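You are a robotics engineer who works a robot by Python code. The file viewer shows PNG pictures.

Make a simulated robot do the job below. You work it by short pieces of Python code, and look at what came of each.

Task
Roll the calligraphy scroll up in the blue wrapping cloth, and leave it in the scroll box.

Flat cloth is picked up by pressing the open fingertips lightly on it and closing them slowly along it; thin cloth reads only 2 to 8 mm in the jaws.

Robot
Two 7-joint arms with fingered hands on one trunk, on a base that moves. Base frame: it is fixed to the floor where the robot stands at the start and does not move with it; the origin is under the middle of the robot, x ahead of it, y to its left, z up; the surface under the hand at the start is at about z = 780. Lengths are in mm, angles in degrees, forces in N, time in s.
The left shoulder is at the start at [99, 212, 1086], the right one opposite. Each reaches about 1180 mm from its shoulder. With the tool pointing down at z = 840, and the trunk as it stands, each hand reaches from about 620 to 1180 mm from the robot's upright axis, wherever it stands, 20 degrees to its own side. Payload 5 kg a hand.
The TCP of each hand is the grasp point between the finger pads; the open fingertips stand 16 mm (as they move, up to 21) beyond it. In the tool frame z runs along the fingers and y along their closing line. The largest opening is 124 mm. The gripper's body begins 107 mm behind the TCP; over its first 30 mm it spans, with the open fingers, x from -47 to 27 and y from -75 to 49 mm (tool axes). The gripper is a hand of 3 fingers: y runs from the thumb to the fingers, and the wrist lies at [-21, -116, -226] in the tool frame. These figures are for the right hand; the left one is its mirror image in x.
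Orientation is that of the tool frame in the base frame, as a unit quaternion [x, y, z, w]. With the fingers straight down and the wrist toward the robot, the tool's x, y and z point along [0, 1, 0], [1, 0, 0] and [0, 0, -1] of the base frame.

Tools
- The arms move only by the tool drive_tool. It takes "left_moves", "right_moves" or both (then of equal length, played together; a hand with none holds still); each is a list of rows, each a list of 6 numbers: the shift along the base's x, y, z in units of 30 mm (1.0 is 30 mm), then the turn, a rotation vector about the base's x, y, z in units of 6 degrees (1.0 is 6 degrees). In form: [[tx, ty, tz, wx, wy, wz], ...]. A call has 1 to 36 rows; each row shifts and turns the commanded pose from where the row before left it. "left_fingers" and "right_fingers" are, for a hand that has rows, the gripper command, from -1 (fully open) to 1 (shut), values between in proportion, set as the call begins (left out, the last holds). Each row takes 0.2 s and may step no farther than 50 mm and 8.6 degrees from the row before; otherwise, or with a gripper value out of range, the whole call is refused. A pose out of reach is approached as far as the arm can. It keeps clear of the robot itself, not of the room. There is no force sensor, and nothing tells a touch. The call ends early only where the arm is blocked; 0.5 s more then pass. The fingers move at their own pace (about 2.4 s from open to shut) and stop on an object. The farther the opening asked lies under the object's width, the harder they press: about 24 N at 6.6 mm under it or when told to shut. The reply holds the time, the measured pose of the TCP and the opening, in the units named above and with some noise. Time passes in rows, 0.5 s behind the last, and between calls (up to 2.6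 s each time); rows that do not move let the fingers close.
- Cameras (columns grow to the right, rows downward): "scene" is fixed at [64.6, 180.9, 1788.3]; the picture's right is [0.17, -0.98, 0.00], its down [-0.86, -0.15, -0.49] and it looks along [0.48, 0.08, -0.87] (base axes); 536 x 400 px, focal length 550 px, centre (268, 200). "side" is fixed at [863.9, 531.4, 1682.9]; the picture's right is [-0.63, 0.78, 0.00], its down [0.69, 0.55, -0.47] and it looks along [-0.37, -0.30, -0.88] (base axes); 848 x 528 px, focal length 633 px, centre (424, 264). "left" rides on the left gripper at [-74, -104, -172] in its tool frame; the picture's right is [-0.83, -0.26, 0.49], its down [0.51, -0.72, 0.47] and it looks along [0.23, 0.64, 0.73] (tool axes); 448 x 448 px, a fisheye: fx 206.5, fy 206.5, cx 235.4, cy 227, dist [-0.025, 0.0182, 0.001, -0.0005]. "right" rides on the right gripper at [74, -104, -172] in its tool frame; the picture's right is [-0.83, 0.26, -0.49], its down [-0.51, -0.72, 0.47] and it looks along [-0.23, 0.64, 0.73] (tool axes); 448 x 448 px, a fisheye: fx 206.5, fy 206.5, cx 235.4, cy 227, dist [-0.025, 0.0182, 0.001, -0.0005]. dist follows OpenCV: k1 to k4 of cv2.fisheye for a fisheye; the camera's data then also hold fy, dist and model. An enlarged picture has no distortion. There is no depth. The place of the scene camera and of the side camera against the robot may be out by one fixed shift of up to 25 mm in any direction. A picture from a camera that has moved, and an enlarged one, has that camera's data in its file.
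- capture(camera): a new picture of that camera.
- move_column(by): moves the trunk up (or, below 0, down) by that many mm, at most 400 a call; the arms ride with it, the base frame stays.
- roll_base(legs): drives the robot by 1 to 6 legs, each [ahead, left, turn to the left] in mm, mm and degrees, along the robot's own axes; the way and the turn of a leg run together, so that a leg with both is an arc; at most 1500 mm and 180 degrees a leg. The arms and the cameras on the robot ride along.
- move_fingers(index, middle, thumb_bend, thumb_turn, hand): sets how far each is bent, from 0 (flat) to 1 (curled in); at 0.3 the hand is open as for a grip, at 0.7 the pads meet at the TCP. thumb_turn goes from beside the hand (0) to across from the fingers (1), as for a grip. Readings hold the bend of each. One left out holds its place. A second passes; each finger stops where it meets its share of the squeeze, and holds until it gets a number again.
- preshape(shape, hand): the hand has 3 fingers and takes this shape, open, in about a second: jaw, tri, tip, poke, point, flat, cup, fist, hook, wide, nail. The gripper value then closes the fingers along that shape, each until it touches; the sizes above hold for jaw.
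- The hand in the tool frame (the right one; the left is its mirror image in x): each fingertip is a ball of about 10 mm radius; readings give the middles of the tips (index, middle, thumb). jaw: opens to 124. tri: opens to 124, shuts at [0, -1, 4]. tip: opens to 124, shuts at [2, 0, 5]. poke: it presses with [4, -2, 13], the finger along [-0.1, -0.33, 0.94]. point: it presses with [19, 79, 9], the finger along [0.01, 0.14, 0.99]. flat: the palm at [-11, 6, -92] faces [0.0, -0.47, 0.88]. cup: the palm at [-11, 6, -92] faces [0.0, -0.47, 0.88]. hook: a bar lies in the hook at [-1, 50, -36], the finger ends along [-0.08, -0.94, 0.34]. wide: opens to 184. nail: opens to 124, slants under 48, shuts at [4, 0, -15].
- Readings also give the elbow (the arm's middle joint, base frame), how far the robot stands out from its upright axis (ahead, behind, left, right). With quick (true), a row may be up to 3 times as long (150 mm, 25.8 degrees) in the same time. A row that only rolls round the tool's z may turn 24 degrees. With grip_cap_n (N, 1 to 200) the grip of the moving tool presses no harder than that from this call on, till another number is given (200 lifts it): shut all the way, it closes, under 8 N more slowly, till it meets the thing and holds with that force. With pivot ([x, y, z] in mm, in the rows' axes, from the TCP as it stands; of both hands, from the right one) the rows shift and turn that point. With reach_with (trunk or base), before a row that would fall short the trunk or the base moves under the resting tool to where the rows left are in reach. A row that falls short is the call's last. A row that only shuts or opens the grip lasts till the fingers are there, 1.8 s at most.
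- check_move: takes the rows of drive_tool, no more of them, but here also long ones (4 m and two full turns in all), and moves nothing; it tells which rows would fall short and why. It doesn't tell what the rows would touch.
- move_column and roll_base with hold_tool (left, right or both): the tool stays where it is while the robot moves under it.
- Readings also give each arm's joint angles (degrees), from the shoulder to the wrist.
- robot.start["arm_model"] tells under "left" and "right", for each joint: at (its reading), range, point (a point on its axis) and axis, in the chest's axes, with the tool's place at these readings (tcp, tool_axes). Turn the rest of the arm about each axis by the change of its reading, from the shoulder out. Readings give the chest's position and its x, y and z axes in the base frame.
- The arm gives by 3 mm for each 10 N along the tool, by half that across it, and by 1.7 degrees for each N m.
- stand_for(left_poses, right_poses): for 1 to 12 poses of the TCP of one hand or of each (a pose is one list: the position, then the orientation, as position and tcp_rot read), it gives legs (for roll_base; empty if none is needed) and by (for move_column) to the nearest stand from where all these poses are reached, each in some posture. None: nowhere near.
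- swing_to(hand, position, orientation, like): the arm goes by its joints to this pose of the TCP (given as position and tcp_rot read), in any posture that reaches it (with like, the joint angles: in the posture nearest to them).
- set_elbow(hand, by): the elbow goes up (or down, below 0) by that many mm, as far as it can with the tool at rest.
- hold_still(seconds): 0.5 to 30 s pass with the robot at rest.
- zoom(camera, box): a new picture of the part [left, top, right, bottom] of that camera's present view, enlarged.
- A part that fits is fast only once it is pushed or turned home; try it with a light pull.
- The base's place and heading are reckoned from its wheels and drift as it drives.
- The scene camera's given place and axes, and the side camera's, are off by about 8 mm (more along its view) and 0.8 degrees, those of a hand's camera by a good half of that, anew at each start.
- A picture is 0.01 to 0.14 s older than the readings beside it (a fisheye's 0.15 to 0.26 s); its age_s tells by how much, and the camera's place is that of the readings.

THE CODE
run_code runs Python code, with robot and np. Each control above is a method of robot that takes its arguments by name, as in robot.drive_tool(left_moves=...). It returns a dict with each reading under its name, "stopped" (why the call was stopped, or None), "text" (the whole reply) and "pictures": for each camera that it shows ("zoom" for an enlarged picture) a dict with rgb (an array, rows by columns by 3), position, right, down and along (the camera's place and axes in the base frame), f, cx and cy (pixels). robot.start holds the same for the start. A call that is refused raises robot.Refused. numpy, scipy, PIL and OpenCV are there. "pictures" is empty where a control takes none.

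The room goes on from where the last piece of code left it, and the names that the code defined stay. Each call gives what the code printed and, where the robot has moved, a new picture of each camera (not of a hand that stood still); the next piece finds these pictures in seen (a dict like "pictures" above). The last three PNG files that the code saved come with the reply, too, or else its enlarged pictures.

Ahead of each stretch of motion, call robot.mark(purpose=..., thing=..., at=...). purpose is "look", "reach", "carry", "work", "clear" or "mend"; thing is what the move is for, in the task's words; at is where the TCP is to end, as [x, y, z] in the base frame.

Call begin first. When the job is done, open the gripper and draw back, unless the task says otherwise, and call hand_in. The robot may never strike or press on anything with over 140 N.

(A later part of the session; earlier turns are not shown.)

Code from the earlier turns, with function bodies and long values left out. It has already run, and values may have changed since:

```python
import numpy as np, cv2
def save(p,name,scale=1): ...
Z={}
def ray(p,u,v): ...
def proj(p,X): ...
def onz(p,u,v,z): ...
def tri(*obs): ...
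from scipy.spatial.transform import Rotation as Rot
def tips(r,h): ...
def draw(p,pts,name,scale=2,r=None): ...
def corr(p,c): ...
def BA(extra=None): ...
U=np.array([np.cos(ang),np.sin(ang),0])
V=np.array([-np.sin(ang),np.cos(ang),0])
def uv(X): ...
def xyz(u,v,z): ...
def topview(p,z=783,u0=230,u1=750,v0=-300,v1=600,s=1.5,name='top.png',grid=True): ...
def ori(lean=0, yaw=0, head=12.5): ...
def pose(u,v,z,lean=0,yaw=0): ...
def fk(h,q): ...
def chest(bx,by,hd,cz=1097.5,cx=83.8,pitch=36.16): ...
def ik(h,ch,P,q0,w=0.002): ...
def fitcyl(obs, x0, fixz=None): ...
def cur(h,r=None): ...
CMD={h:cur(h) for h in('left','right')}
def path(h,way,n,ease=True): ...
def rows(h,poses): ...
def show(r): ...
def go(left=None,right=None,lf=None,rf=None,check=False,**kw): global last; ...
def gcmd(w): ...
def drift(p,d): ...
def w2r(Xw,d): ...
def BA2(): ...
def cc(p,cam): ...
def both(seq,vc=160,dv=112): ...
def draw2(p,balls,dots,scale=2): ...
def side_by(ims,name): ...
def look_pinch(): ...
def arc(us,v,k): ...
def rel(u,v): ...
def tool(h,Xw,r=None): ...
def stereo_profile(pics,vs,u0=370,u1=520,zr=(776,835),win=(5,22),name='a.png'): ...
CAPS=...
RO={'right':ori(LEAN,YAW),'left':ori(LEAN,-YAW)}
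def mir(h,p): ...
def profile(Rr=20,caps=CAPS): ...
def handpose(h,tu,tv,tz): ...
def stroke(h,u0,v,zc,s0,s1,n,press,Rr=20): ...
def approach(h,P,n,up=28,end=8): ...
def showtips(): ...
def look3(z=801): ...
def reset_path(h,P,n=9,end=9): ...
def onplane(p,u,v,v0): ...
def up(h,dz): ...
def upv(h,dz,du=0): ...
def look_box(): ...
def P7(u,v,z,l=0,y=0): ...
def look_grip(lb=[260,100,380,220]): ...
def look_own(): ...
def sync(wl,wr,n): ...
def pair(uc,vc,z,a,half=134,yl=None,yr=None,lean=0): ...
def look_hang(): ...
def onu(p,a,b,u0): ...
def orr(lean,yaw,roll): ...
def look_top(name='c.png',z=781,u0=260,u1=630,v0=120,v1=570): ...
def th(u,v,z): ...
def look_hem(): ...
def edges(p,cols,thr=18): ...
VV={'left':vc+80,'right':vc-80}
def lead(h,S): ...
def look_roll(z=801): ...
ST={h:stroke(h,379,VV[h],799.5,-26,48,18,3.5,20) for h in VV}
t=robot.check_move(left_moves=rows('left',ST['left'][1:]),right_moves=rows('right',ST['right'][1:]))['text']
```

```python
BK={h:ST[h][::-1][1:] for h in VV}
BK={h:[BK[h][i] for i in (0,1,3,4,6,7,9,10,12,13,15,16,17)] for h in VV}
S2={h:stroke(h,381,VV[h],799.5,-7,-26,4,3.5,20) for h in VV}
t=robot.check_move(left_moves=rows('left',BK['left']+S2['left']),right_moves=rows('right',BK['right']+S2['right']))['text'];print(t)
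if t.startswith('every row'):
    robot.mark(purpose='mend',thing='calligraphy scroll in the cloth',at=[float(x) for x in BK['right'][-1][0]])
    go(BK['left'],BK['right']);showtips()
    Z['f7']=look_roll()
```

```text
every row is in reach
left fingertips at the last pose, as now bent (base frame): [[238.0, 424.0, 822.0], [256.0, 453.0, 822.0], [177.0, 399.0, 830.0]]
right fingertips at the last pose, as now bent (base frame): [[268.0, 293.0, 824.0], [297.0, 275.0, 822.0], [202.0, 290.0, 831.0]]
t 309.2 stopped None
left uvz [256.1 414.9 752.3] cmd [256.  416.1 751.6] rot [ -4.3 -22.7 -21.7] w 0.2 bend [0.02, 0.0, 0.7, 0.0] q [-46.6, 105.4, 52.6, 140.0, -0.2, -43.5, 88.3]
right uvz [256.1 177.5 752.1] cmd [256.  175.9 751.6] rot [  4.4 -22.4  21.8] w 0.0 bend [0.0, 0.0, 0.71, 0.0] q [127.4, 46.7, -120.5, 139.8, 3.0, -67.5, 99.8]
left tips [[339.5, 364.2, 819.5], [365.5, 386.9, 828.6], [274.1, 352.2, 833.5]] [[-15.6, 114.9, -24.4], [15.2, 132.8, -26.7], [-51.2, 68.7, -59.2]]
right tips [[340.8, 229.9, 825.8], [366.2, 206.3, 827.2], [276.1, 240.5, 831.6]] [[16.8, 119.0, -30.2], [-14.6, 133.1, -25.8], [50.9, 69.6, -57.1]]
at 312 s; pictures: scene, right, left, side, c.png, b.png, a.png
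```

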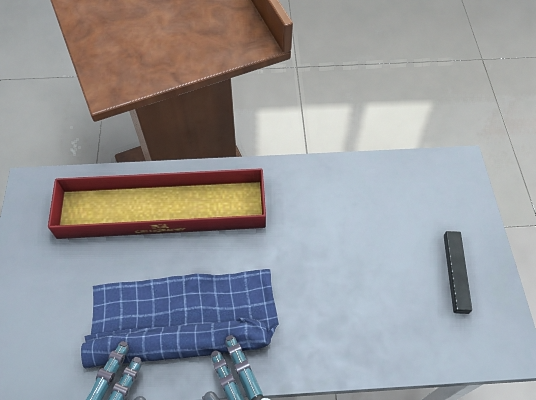

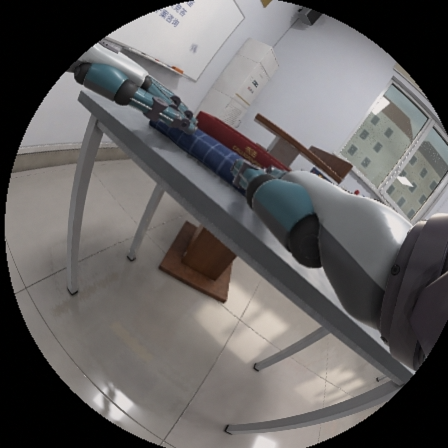

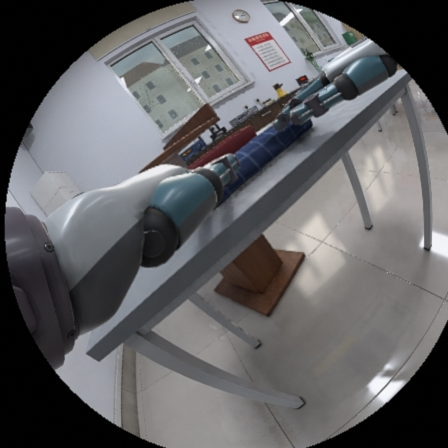

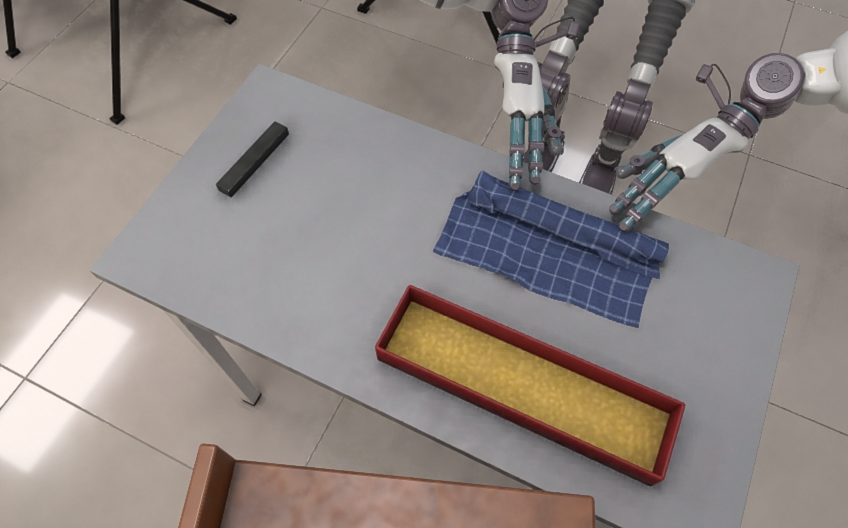

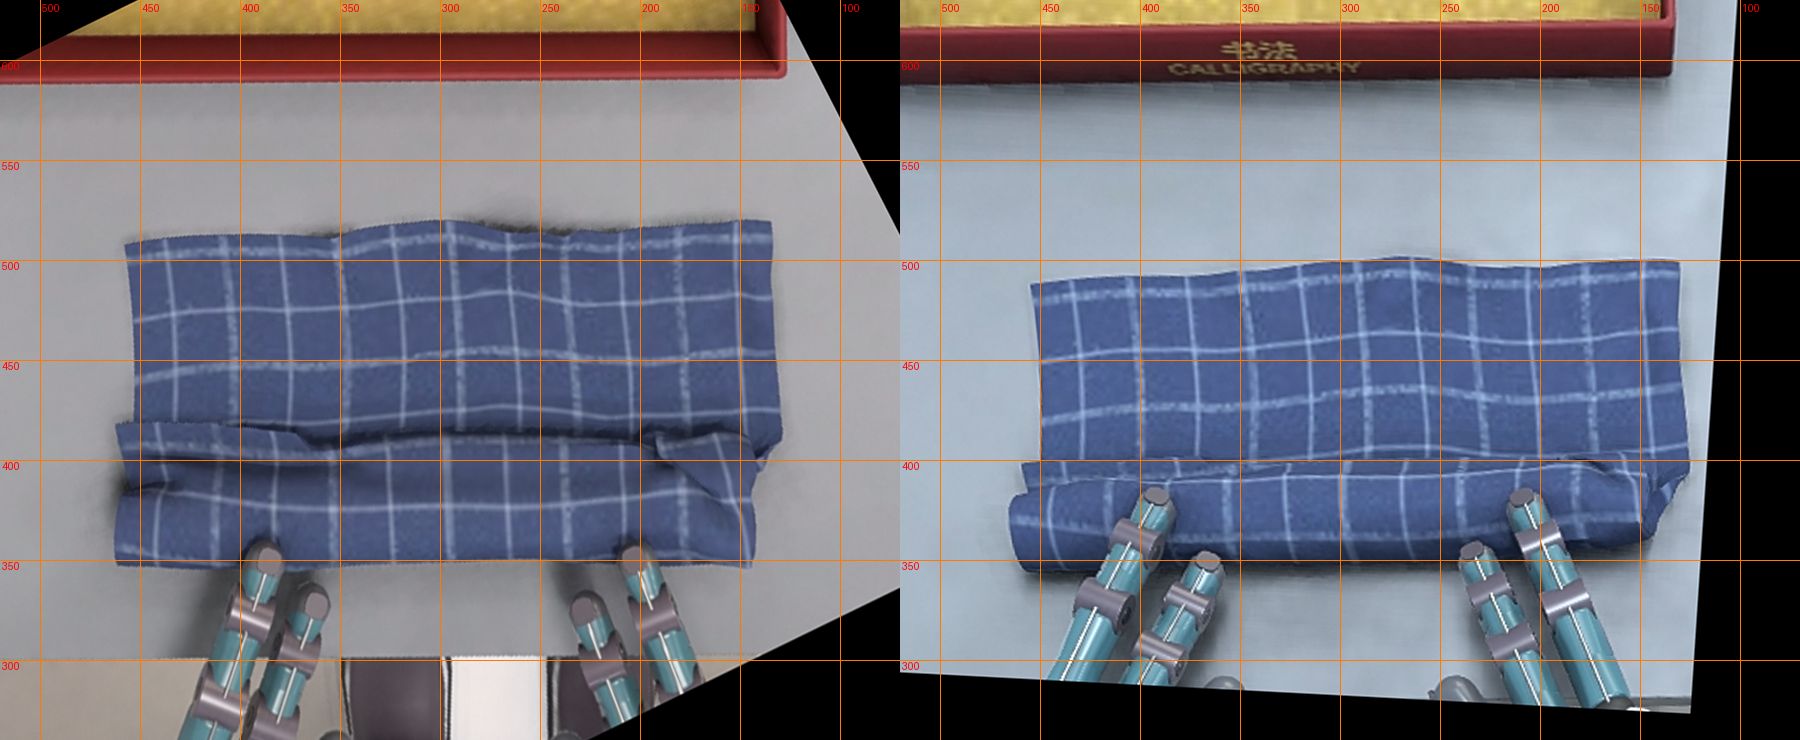

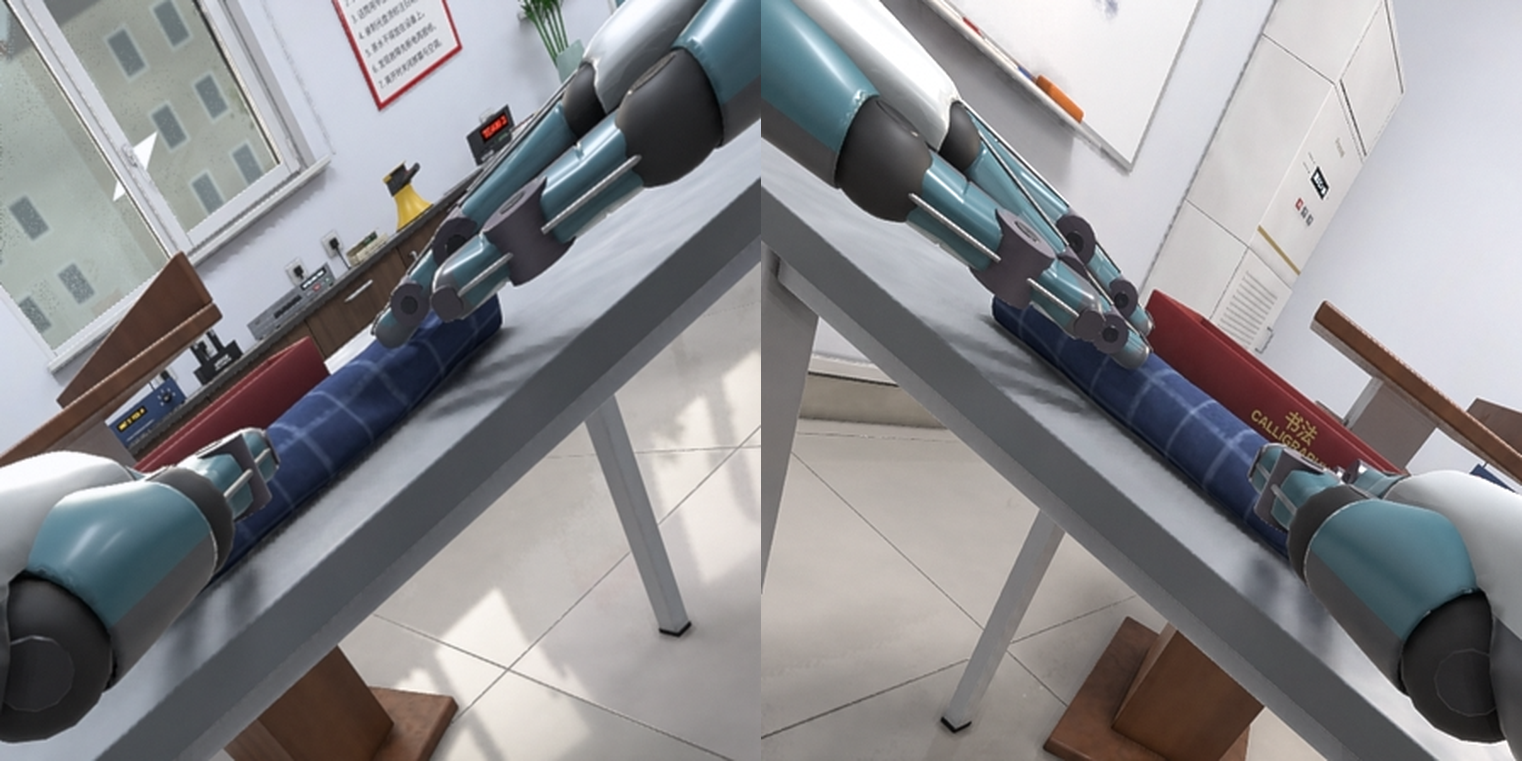

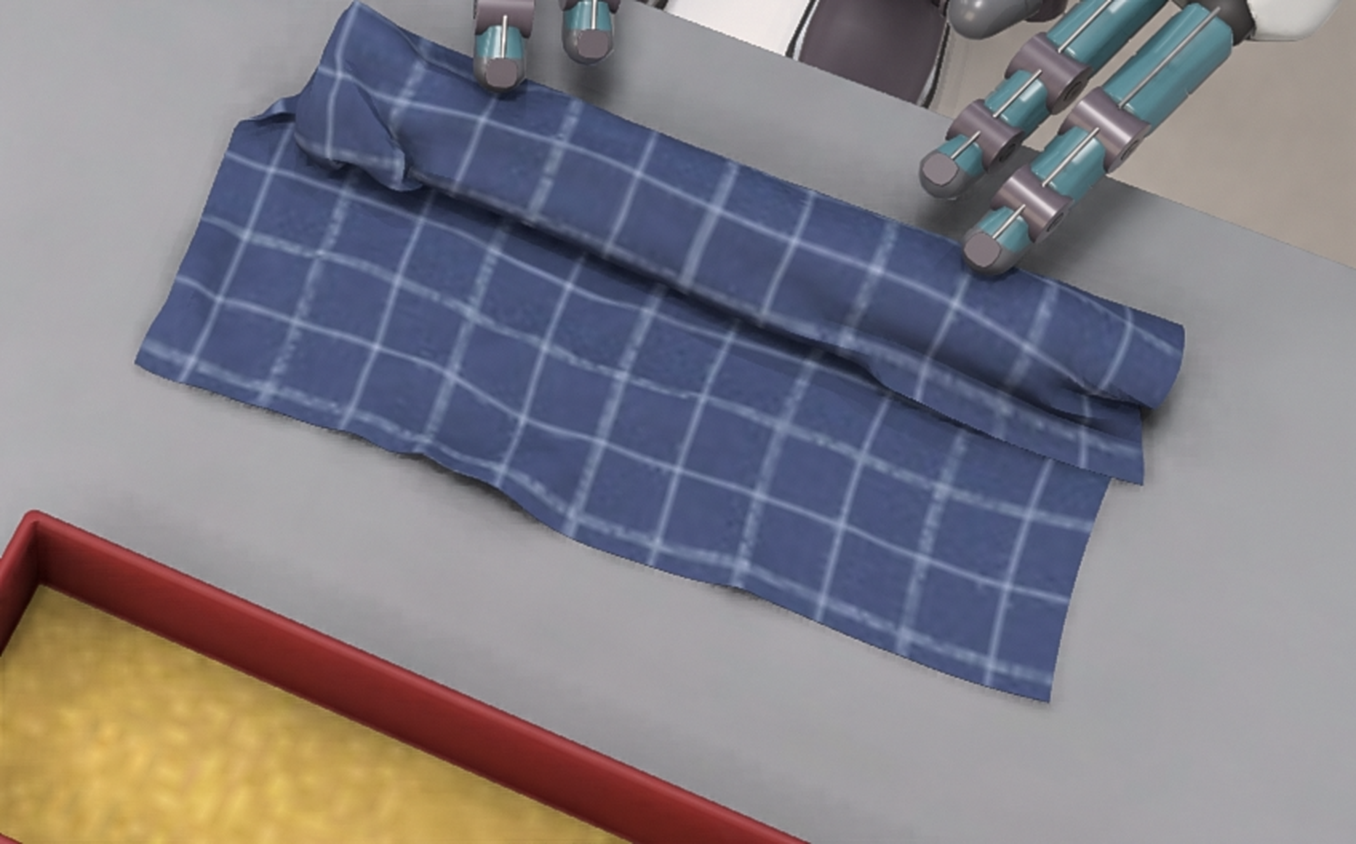

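```python
S2={h:stroke(h,370,VV[h],799.5,-17,-30,4,3.0,20) for h in VV}
for h in VV: print(uv(CMD[h][0]),[uv(p).round(1).tolist() for p,R in S2[h]])
t=robot.check_move(left_moves=rows('left',S2['left'][1:]),right_moves=rows('right',S2['right'][1:]))['text'];print(t)
if t.startswith('every row'):
    robot.mark(purpose='mend',thing='calligraphy scroll in the cloth',at=[float(x) for x in S2['right'][-1][0]])
    go(S2['left'][1:],S2['right'][1:]);showtips()
    Z['f8']=look_roll()
```

```text
[256.  416.1 751.6] [[255.5, 416.1, 754.8], [249.1, 416.1, 754.1], [242.8, 416.1, 753.1], [236.5, 416.1, 751.8], [230.5, 416.1, 750.2]]
[256.  175.9 751.6] [[255.5, 175.9, 754.8], [249.1, 175.9, 754.1], [242.8, 175.9, 753.1], [236.5, 175.9, 751.8], [230.5, 175.9, 750.2]]
every row is in reach
left fingertips at the last pose, as now bent (base frame): [[227.0, 423.0, 813.0], [248.0, 451.0, 820.0], [168.0, 397.0, 829.0]]
right fingertips at the last pose, as now bent (base frame): [[260.0, 292.0, 822.0], [289.0, 274.0, 821.0], [194.0, 288.0, 829.0]]
t 315.3 stopped None
left uvz [229.6 415.3 748.9] cmd [230.5 416.1 750.2] rot [ -4.  -21.8 -21.7] w 0.2 bend [0.03, 0.0, 0.7, 0.0] q [-47.1, 103.5, 51.4, 142.6, -1.5, -44.6, 87.8]
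right uvz [230.9 176.5 749. ] cmd [230.5 175.9 750.2] rot [  4.2 -21.7  21.7] w 0.0 bend [0.0, 0.0, 0.71, 0.0] q [126.3, 46.8, -121.1, 142.5, 1.9, -70.4, 100.2]
left tips [[312.0, 364.5, 813.2], [339.6, 386.8, 820.2], [248.8, 352.1, 829.4]] [[-16.1, 112.6, -23.8], [14.9, 131.2, -23.7], [-51.2, 68.7, -59.2]]
right tips [[316.4, 229.2, 821.6], [340.6, 205.0, 820.2], [251.8, 239.9, 828.0]] [[16.8, 119.0, -30.2], [-14.7, 130.9, -23.9], [50.9, 69.6, -57.1]]
at 315 s; pictures: scene, right, left, side, c.png, b.png, a.png
```

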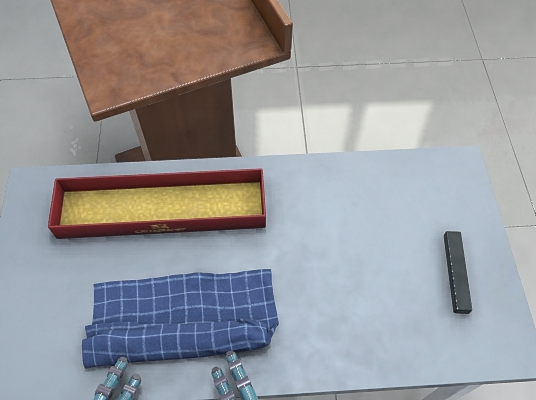

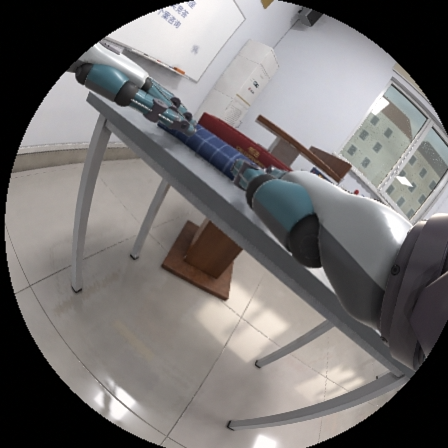

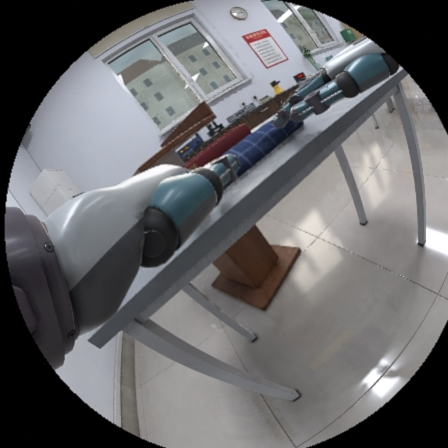

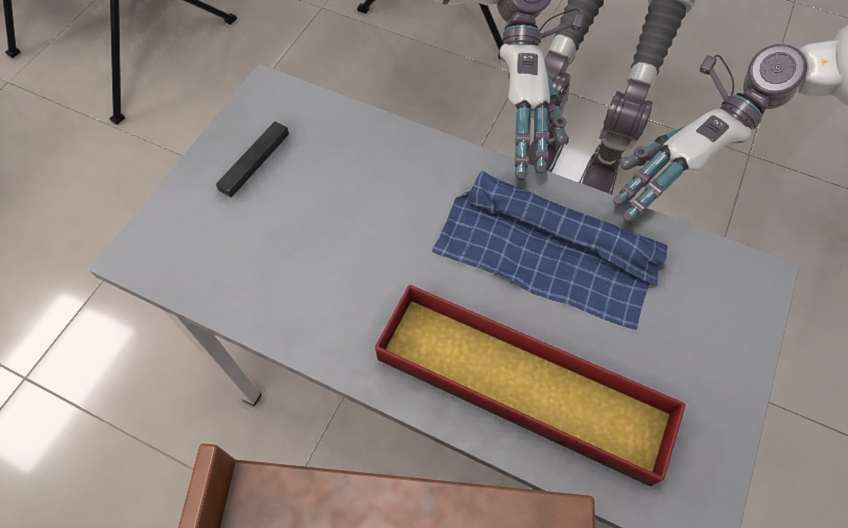

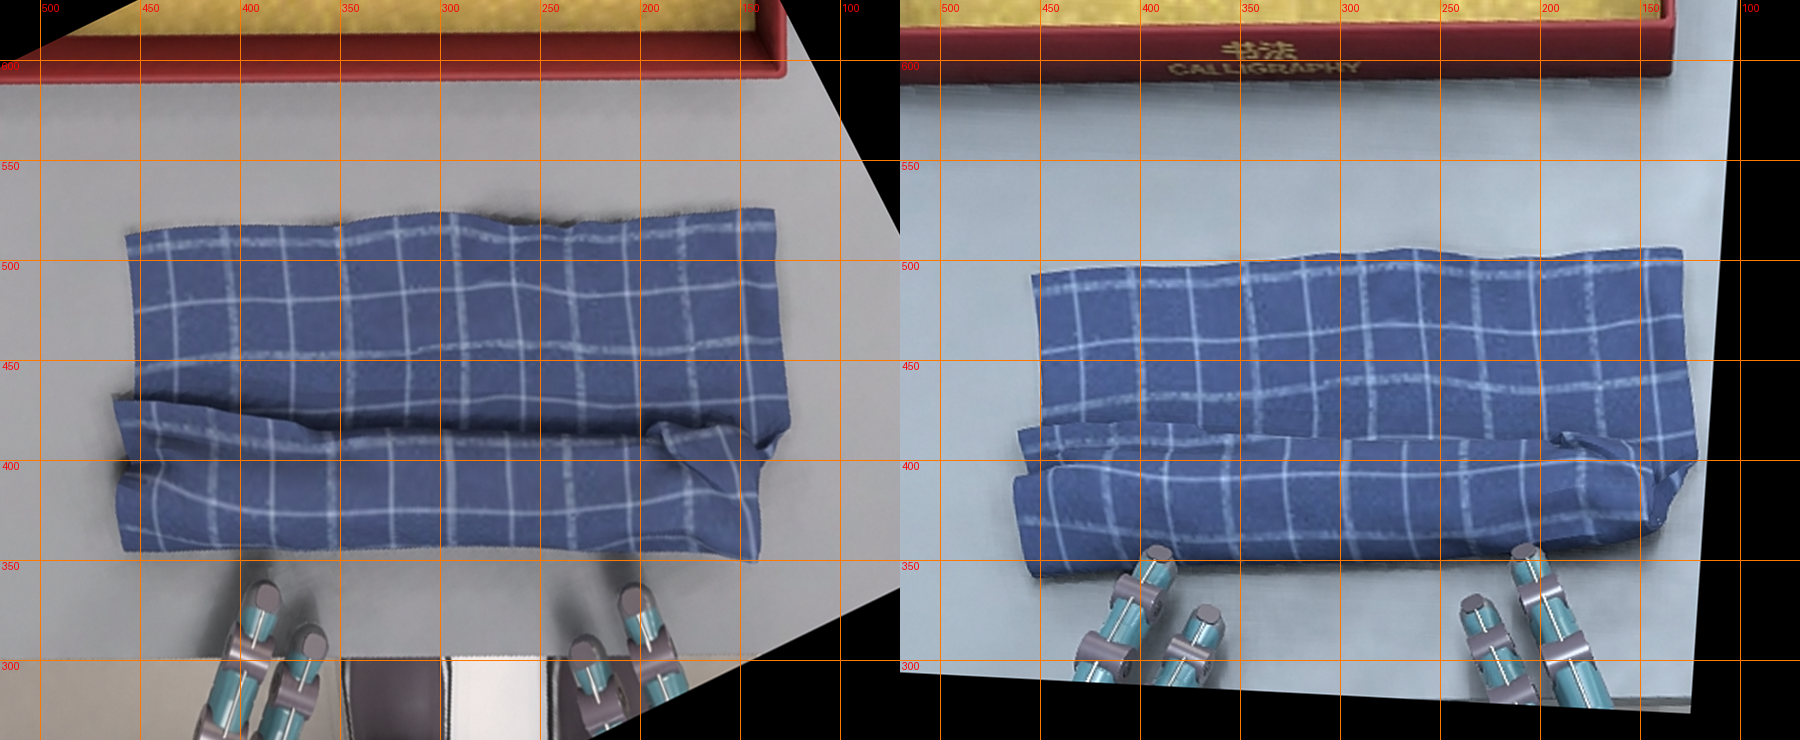

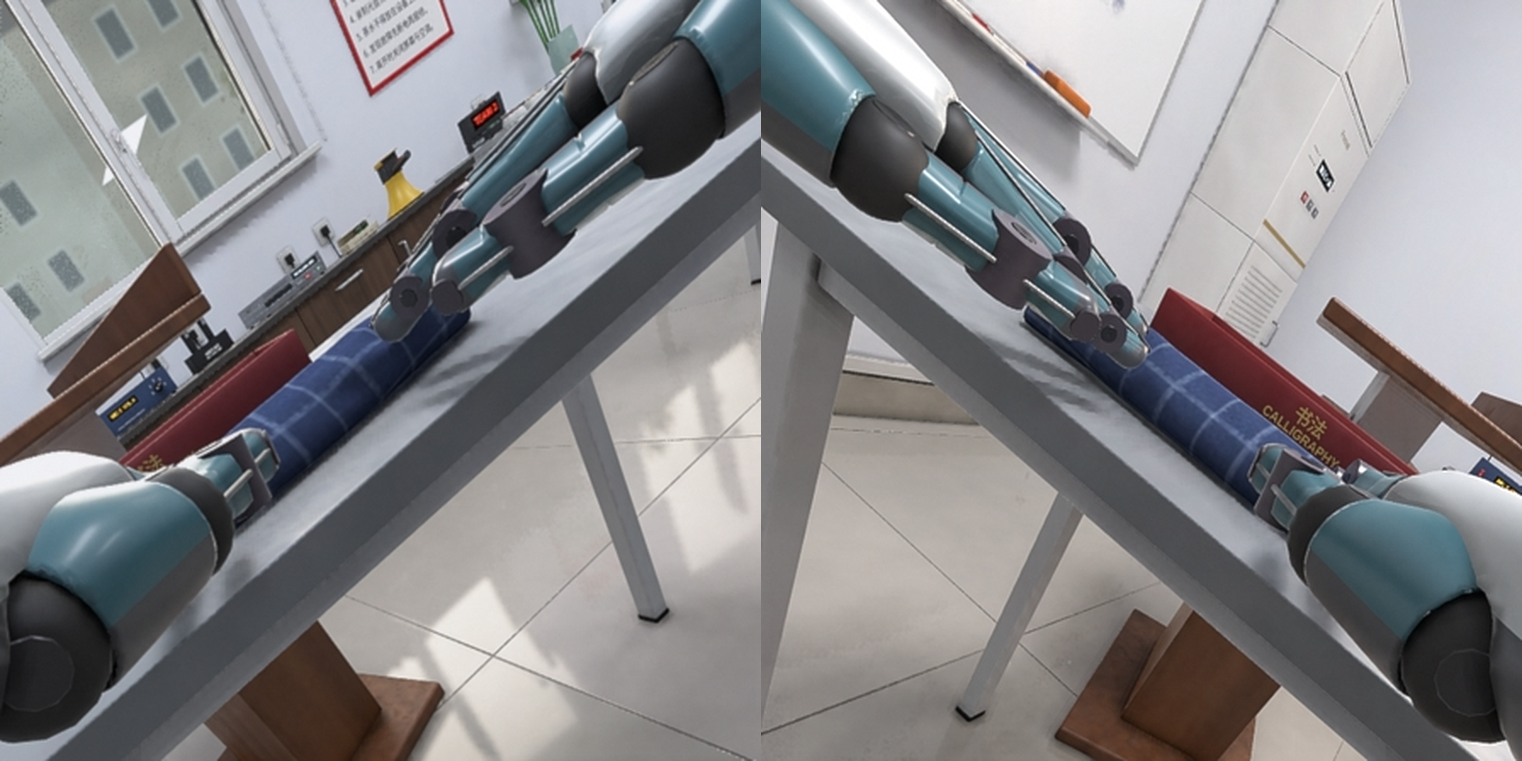

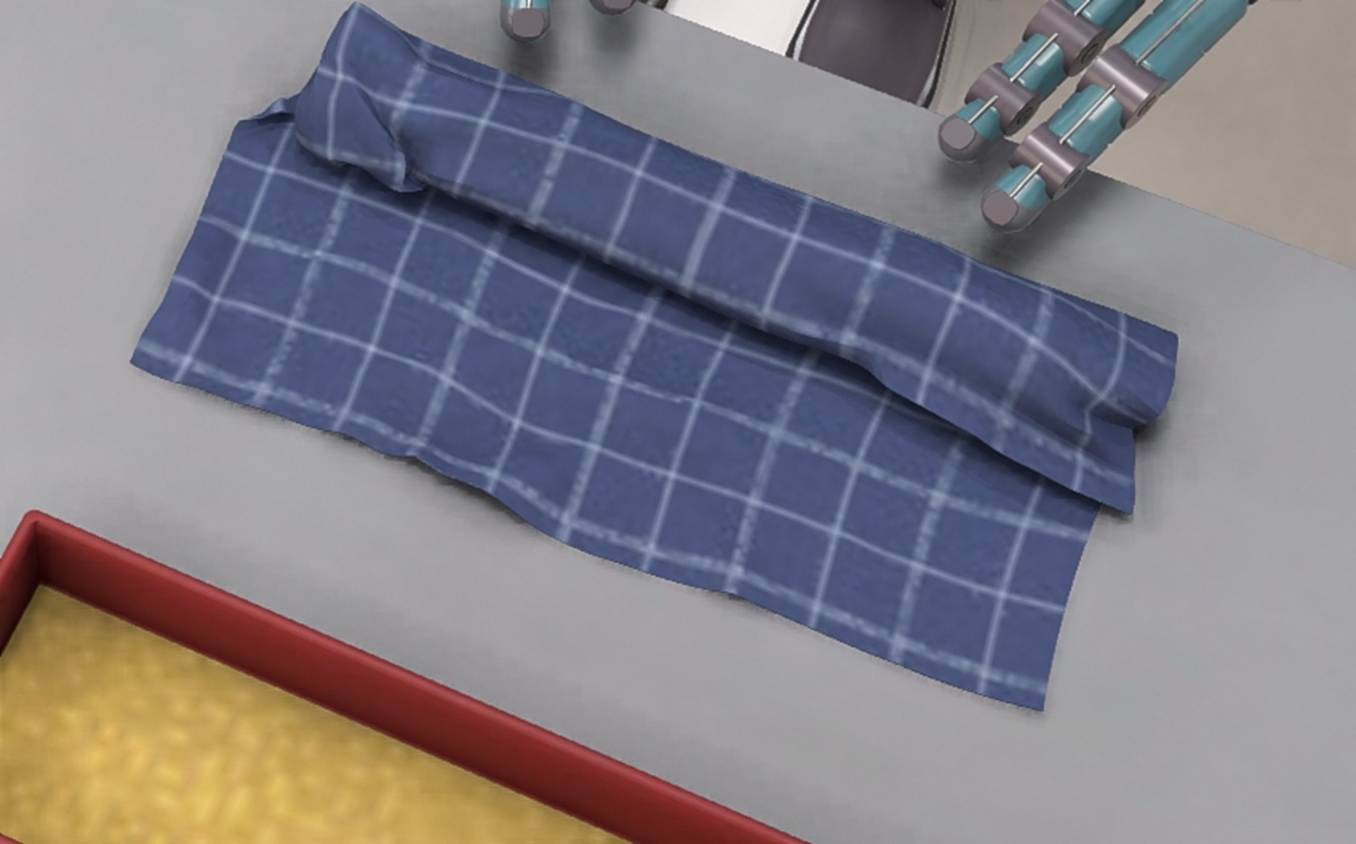

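```python
S2={h:stroke(h,377,VV[h],799.5,2,-19,5,3.5,20) for h in VV}
def hop(h,P,n=7):
    p0,R=CMD[h];p,_=P
    return path(h,[(p0+[0,0,18]+2*U,R),(np.r_[(p0*0.4+p*0.6)[:2],p[2]+20],R),(p+[0,0,11],R),(p+[0,0,3],R)],n)
PL={h:hop(h,S2[h][0])+[S2[h][0]]+S2[h] for h in VV}
t=robot.check_move(left_moves=rows('left',PL['left']),right_moves=rows('right',PL['right']))['text'];print(t)
if t.startswith('every row'):
    robot.mark(purpose='mend',thing='calligraphy scroll in the cloth',at=[float(x) for x in S2['right'][-1][0]])
    go(PL['left'],PL['right']);showtips()
    Z['f9']=look_roll()
```

```text
every row is in reach
left fingertips at the last pose, as now bent (base frame): [[236.0, 425.0, 818.0], [257.0, 453.0, 825.0], [177.0, 399.0, 833.0]]
right fingertips at the last pose, as now bent (base frame): [[269.0, 294.0, 826.0], [298.0, 276.0, 825.0], [203.0, 290.0, 833.0]]
t 319.1 stopped None
left uvz [241.5 414.4 753.8] cmd [239.6 416.1 753.9] rot [ -4.1 -21.9 -21.9] w 0.2 bend [0.02, 0.01, 0.7, 0.0] q [-46.0, 104.2, 51.1, 141.8, -0.6, -44.0, 87.8]
right uvz [239.7 174.4 753.9] cmd [239.6 175.9 753.9] rot [  4.3 -22.   21.8] w 0.0 bend [0.0, 0.0, 0.71, 0.0] q [126.8, 46.9, -120.9, 141.7, 2.2, -69.3, 100.1]
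left tips [[324.7, 362.8, 819.5], [350.0, 386.3, 825.3], [260.4, 351.3, 834.4]] [[-16.3, 114.2, -24.5], [15.0, 129.8, -24.3], [-51.2, 68.7, -59.2]]
right tips [[324.8, 227.2, 827.0], [348.9, 202.7, 824.5], [260.2, 237.7, 833.1]] [[16.8, 119.0, -30.2], [-15.0, 130.2, -22.9], [50.9, 69.6, -57.1]]
at 320 s; pictures: scene, right, left, side, c.png, b.png, a.png
```

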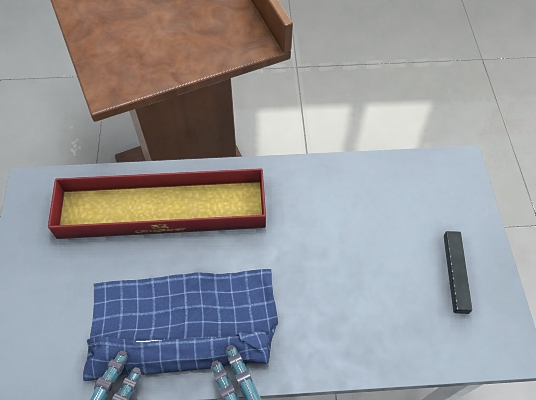

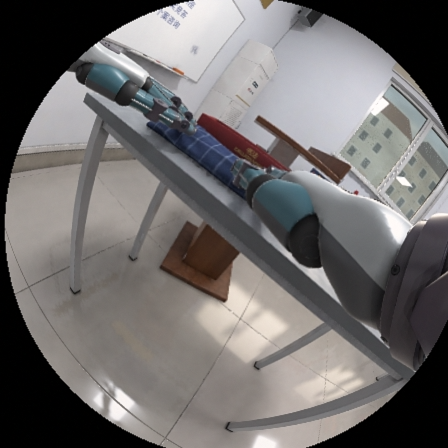

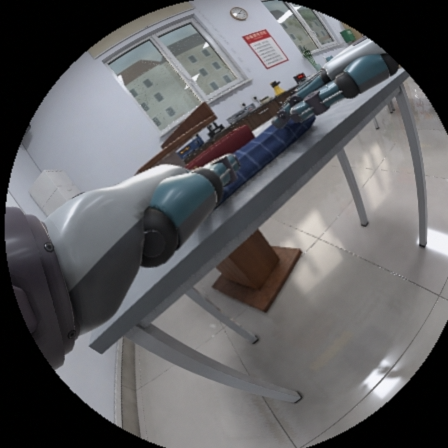

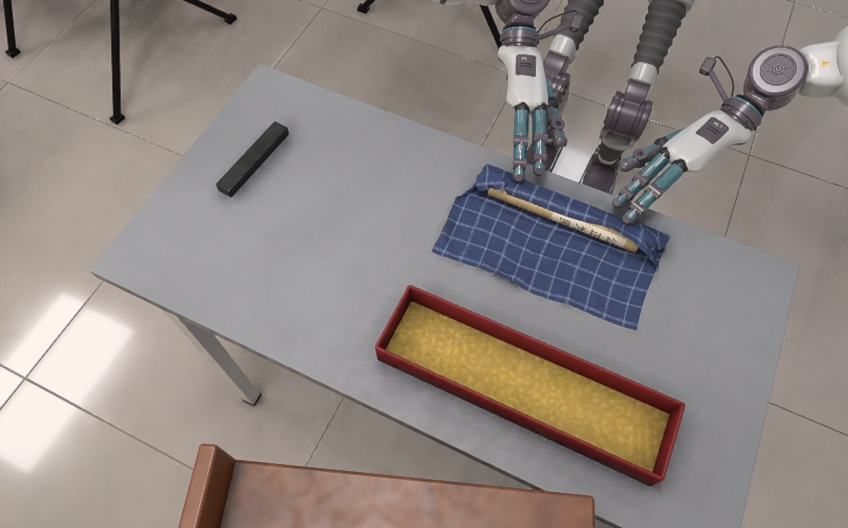

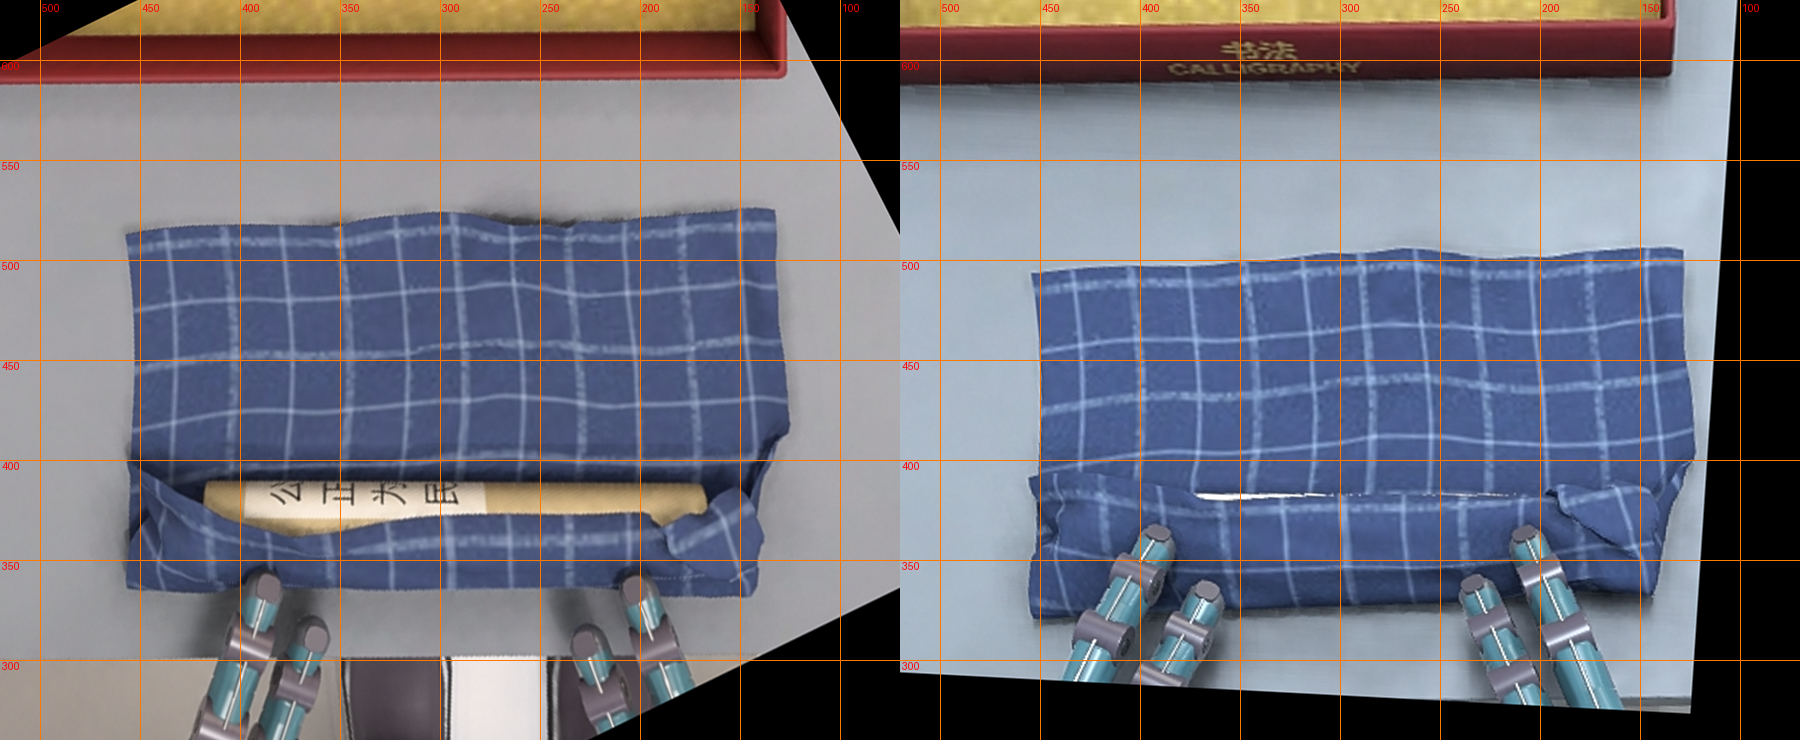

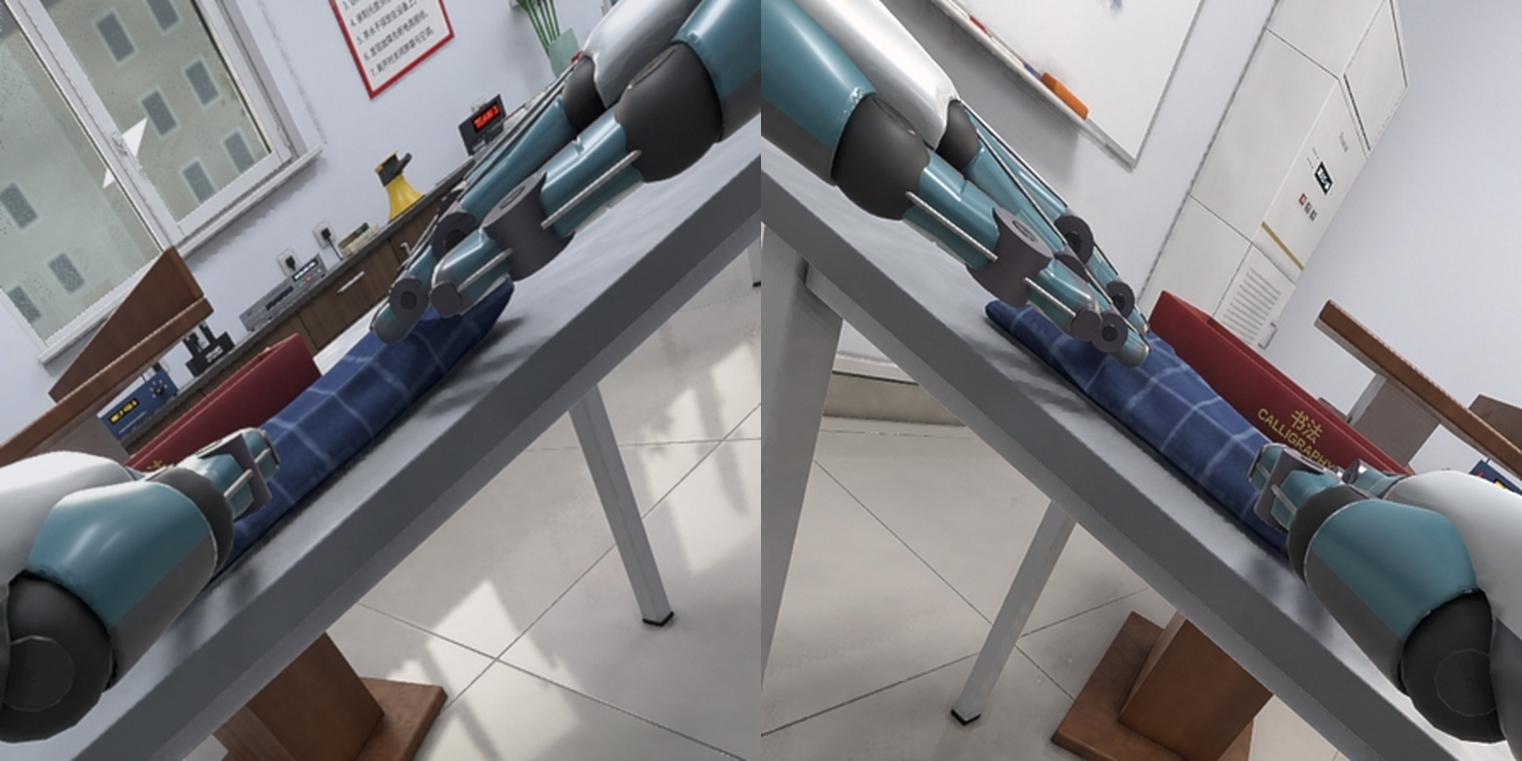

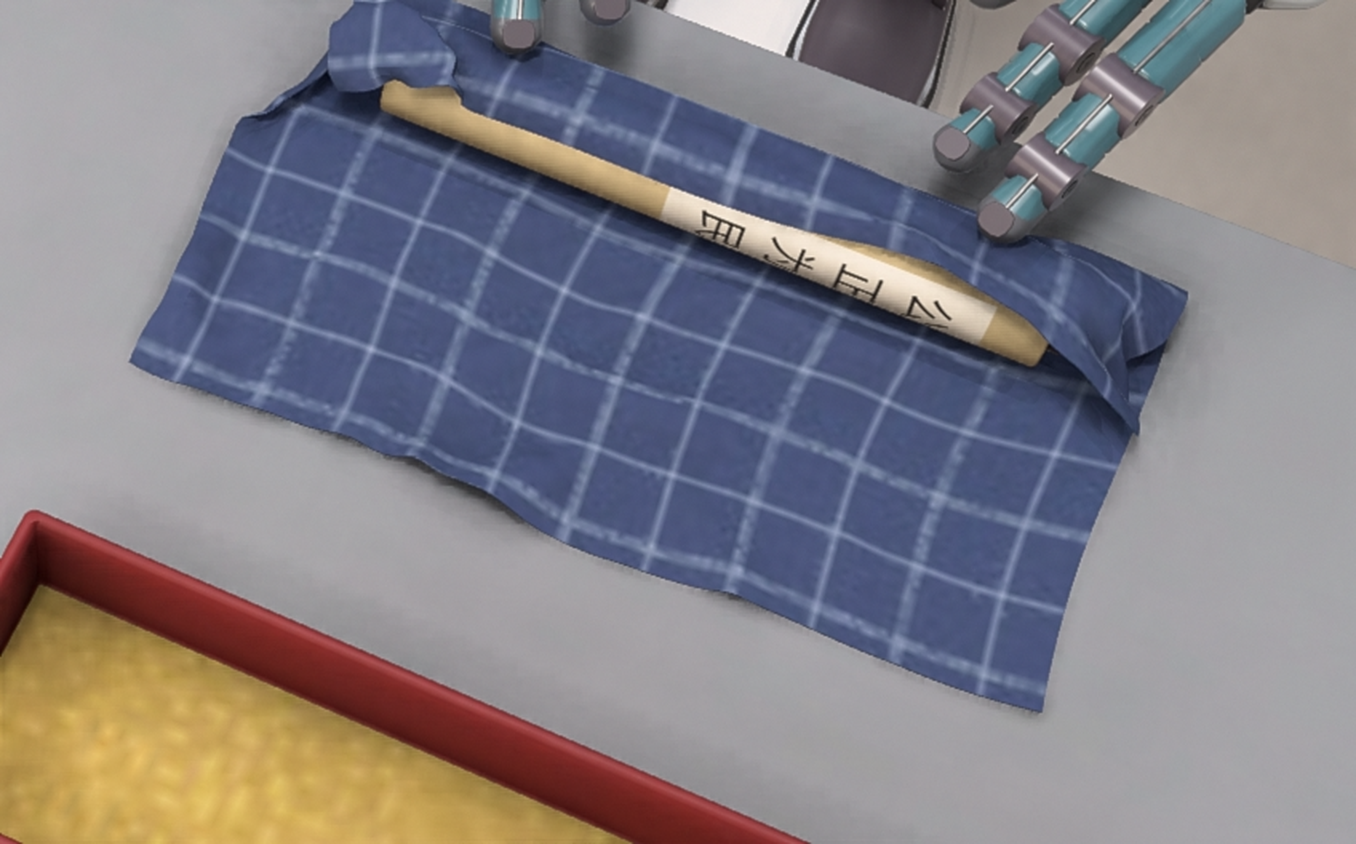

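```python
IDX=np.array([16.5,119,-30.5]);MID=np.array([-14.8,131,-24.])
def rot_th(h,th): return Rot.from_rotvec(np.radians(th)*V)*RO[h]
VM={h:uv(CMD[h][0]+RO[h].apply(mir(h,MID)))[1] for h in VV};print(VM)
def ballpose(h,ua,al,th,press,zc=799.5,Rr=20):
    R=rot_th(h,th);rho=Rr+10-press
    return (xyz(ua+rho*np.sin(np.radians(al)),VM[h],zc+rho*np.cos(np.radians(al)))-R.apply(mir(h,MID)),R)
def gaps(h,P,ua,zc=799.5,Rr=20):
    p,R=P;out=[]
    for a,b,r in CAPS:
        d=min(np.hypot(q[0]-ua,q[2]-zc) for q in [uv(p+R.apply(mir(h,np.array(a)*(1-t)+np.array(b)*t))) for t in np.linspace(0,1,30)])
        out.append(round(d-r-Rr,1))
    q=uv(p+R.apply(mir(h,IDX)));out.append(('idx',round(np.hypot(q[0]-ua,q[2]-zc)-30,1),round(np.degrees(np.arctan2(q[0]-ua,q[2]-zc)))))
    return out
print(CAPS)
u0=366.5;a0=-33;PH1={h:[] for h in VV};UA=[]
for t in np.linspace(0,1,11)[1:]:
    al=a0+(50-a0)*t;th=27*t;ua=u0+10*np.radians(al-a0-th)+20*np.radians(al-a0);pr=np.interp(t,[0,.2,.7,1],[1.5,3,3,2])
    for h in VV: PH1[h].append(ballpose(h,ua,al,th,pr))
    UA.append(ua);print(round(ua,1),round(al),round(th),uv(PH1['right'][-1][0]).round(1),gaps('right',PH1['right'][-1],ua))
PH2={h:[(PH1[h][-1][0]-d*U,PH1[h][-1][1]) for d in (3,8,14,20,26,32,38,43)] for h in VV}
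print(uv(CMD['right'][0]))
go(PH1['left']+PH2['left'],PH1['right']+PH2['right'],check=True)
```

```text
{'left': np.float64(387.64551543261047), 'right': np.float64(204.3544845673896)}
[([15, 41, -99], [16, 84.5, -69], 12), ([16, 84.5, -69], [16, 109, -47], 11), ([16, 109, -47], [15.9, 119, -30], 11), ([-14.5, 45, -101], [-15, 93.5, -65.4], 12), ([-15, 93.5, -65.4], [-15, 120, -41.4], 11), ([-15, 120, -41.4], [-14.9, 131.3, -25], 11), ([35.6, 14, -94], [50.5, 69.5, -58], 13), ([10, -45, -125], [35.6, 14, -94], 20)]
370.4 -25 3 [245.7 175.9 758.6] [np.float64(61.7), np.float64(32.6), np.float64(13.8), np.float64(44.9), np.float64(15.2), np.float64(-2.3), np.float64(74.2), np.float64(123.1), ('idx', np.float64(15.4), -52)]
374.2 -16 5 [250.6 175.9 764.7] [np.float64(59.6), np.float64(30.7), np.float64(11.8), np.float64(43.1), np.float64(14.0), np.float64(-3.0), np.float64(71.7), np.float64(120.6), ('idx', np.float64(13.4), -47)]
378.1 -8 8 [255.5 175.9 771.1] [np.float64(58.0), np.float64(29.3), np.float64(10.4), np.float64(41.8), np.float64(13.3), np.float64(-3.0), np.float64(69.6), np.float64(118.4), ('idx', np.float64(12.0), -41)]
382.0 0 11 [260.8 175.9 777. ] [np.float64(56.2), np.float64(27.8), np.float64(8.9), np.float64(40.4), np.float64(12.6), np.float64(-3.0), np.float64(67.4), np.float64(116.2), ('idx', np.float64(10.6), -35)]
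385.9 8 14 [266.4 175.9 782.5] [np.float64(54.3), np.float64(26.1), np.float64(7.4), np.float64(38.8), np.float64(11.8), np.float64(-3.0), np.float64(65.1), np.float64(113.8), ('idx', np.float64(9.0), -30)]
389.7 17 16 [272.2 175.9 787.5] [np.float64(52.3), np.float64(24.3), np.float64(5.7), np.float64(37.1), np.float64(10.8), np.float64(-3.0), np.float64(62.7), np.float64(111.3), ('idx', np.float64(7.3), -24)]
393.6 25 19 [278.1 175.9 792. ] [np.float64(50.1), np.float64(22.4), np.float64(3.9), np.float64(35.3), np.float64(9.8), np.float64(-3.0), np.float64(60.2), np.float64(108.8), ('idx', np.float64(5.5), -18)]
397.5 33 22 [284.2 175.9 796.4] [np.float64(48.0), np.float64(20.6), np.float64(2.3), np.float64(33.5), np.float64(9.0), np.float64(-2.7), np.float64(57.7), np.float64(106.2), ('idx', np.float64(3.9), -12)]
401.4 42 24 [290.3 175.9 800.3] [np.float64(45.7), np.float64(18.7), np.float64(0.6), np.float64(31.6), np.float64(8.1), np.float64(-2.4), np.float64(55.1), np.float64(103.6), ('idx', np.float64(2.2), -6)]
405.2 50 27 [296.5 175.9 803.8] [np.float64(43.3), np.float64(16.6), np.float64(-1.2), np.float64(29.5), np.float64(7.1), np.float64(-2.1), np.float64(52.4), np.float64(100.9), ('idx', np.float64(0.4), 1)]
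[239.6 175.9 753.9]
left_moves max step 8.070564202932506 2.700000000000004
right_moves max step 8.070564202932475 2.7000000000000055
every row is in reach
left fingertips at the last pose, as now bent (base frame): [[269.0, 432.0, 823.0], [291.0, 461.0, 817.0], [224.0, 409.0, 865.0]]
right fingertips at the last pose, as now bent (base frame): [[305.0, 302.0, 829.0], [331.0, 283.0, 817.0], [249.0, 300.0, 865.0]]
at 320 s; pictures: scene, side
```

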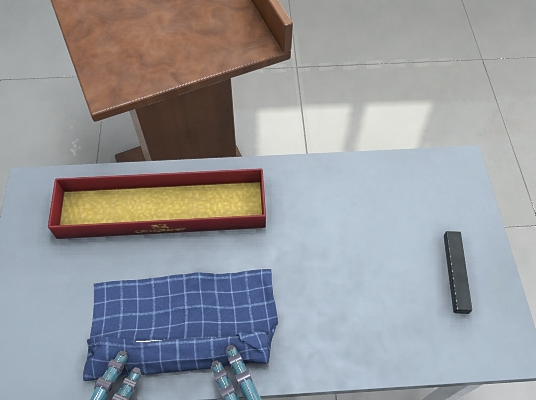

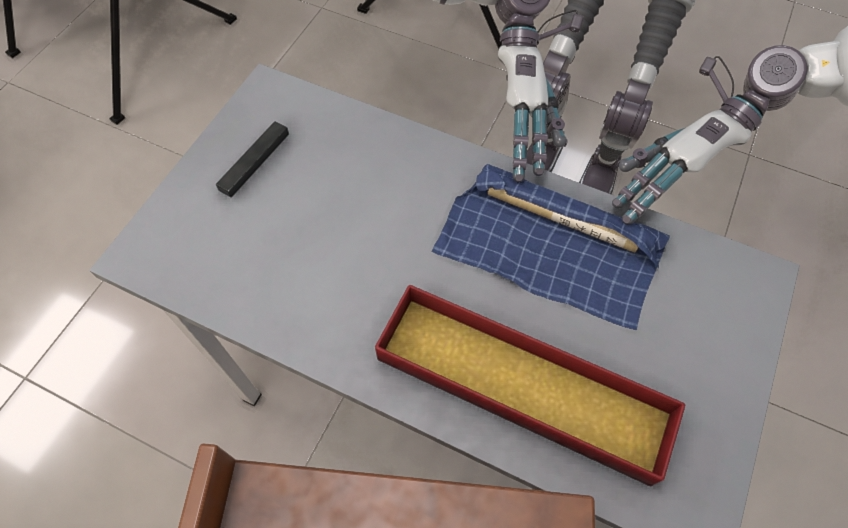

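```python
robot.mark(purpose='mend',thing='calligraphy scroll in the cloth',at=[float(x) for x in PH1['right'][-1][0]])
go(PH1['left'],PH1['right']);showtips()
Z['f10']=look_roll()
```

```text
t 322.1 stopped None
left uvz [298.1 414.4 803.9] cmd [296.5 416.1 803.8] rot [ -9.1   4.5 -20.3] w 0.2 bend [0.0, 0.0, 0.7, 0.0] q [-24.5, 116.6, 46.6, 126.1, 68.9, -38.2, 54.4]
right uvz [296.4 176.8 803. ] cmd [296.5 175.9 803.8] rot [ 9.4  5.  20.2] w 0.0 bend [0.0, 0.02, 0.71, 0.0] q [144.7, 44.0, -120.2, 125.9, 58.2, -46.5, 79.5]
left tips [[405.0, 362.2, 827.6], [427.0, 386.4, 816.4], [351.2, 351.3, 867.4]] [[-16.2, 117.2, -27.2], [15.6, 129.8, -21.9], [-51.2, 68.7, -59.2]]
right tips [[405.5, 229.7, 828.8], [423.5, 204.1, 812.7], [350.9, 240.1, 864.1]] [[16.8, 119.0, -30.2], [-15.8, 127.8, -20.1], [50.9, 69.6, -57.1]]
at 323 s; pictures: scene, right, left, side, c.png, b.png, a.png
```

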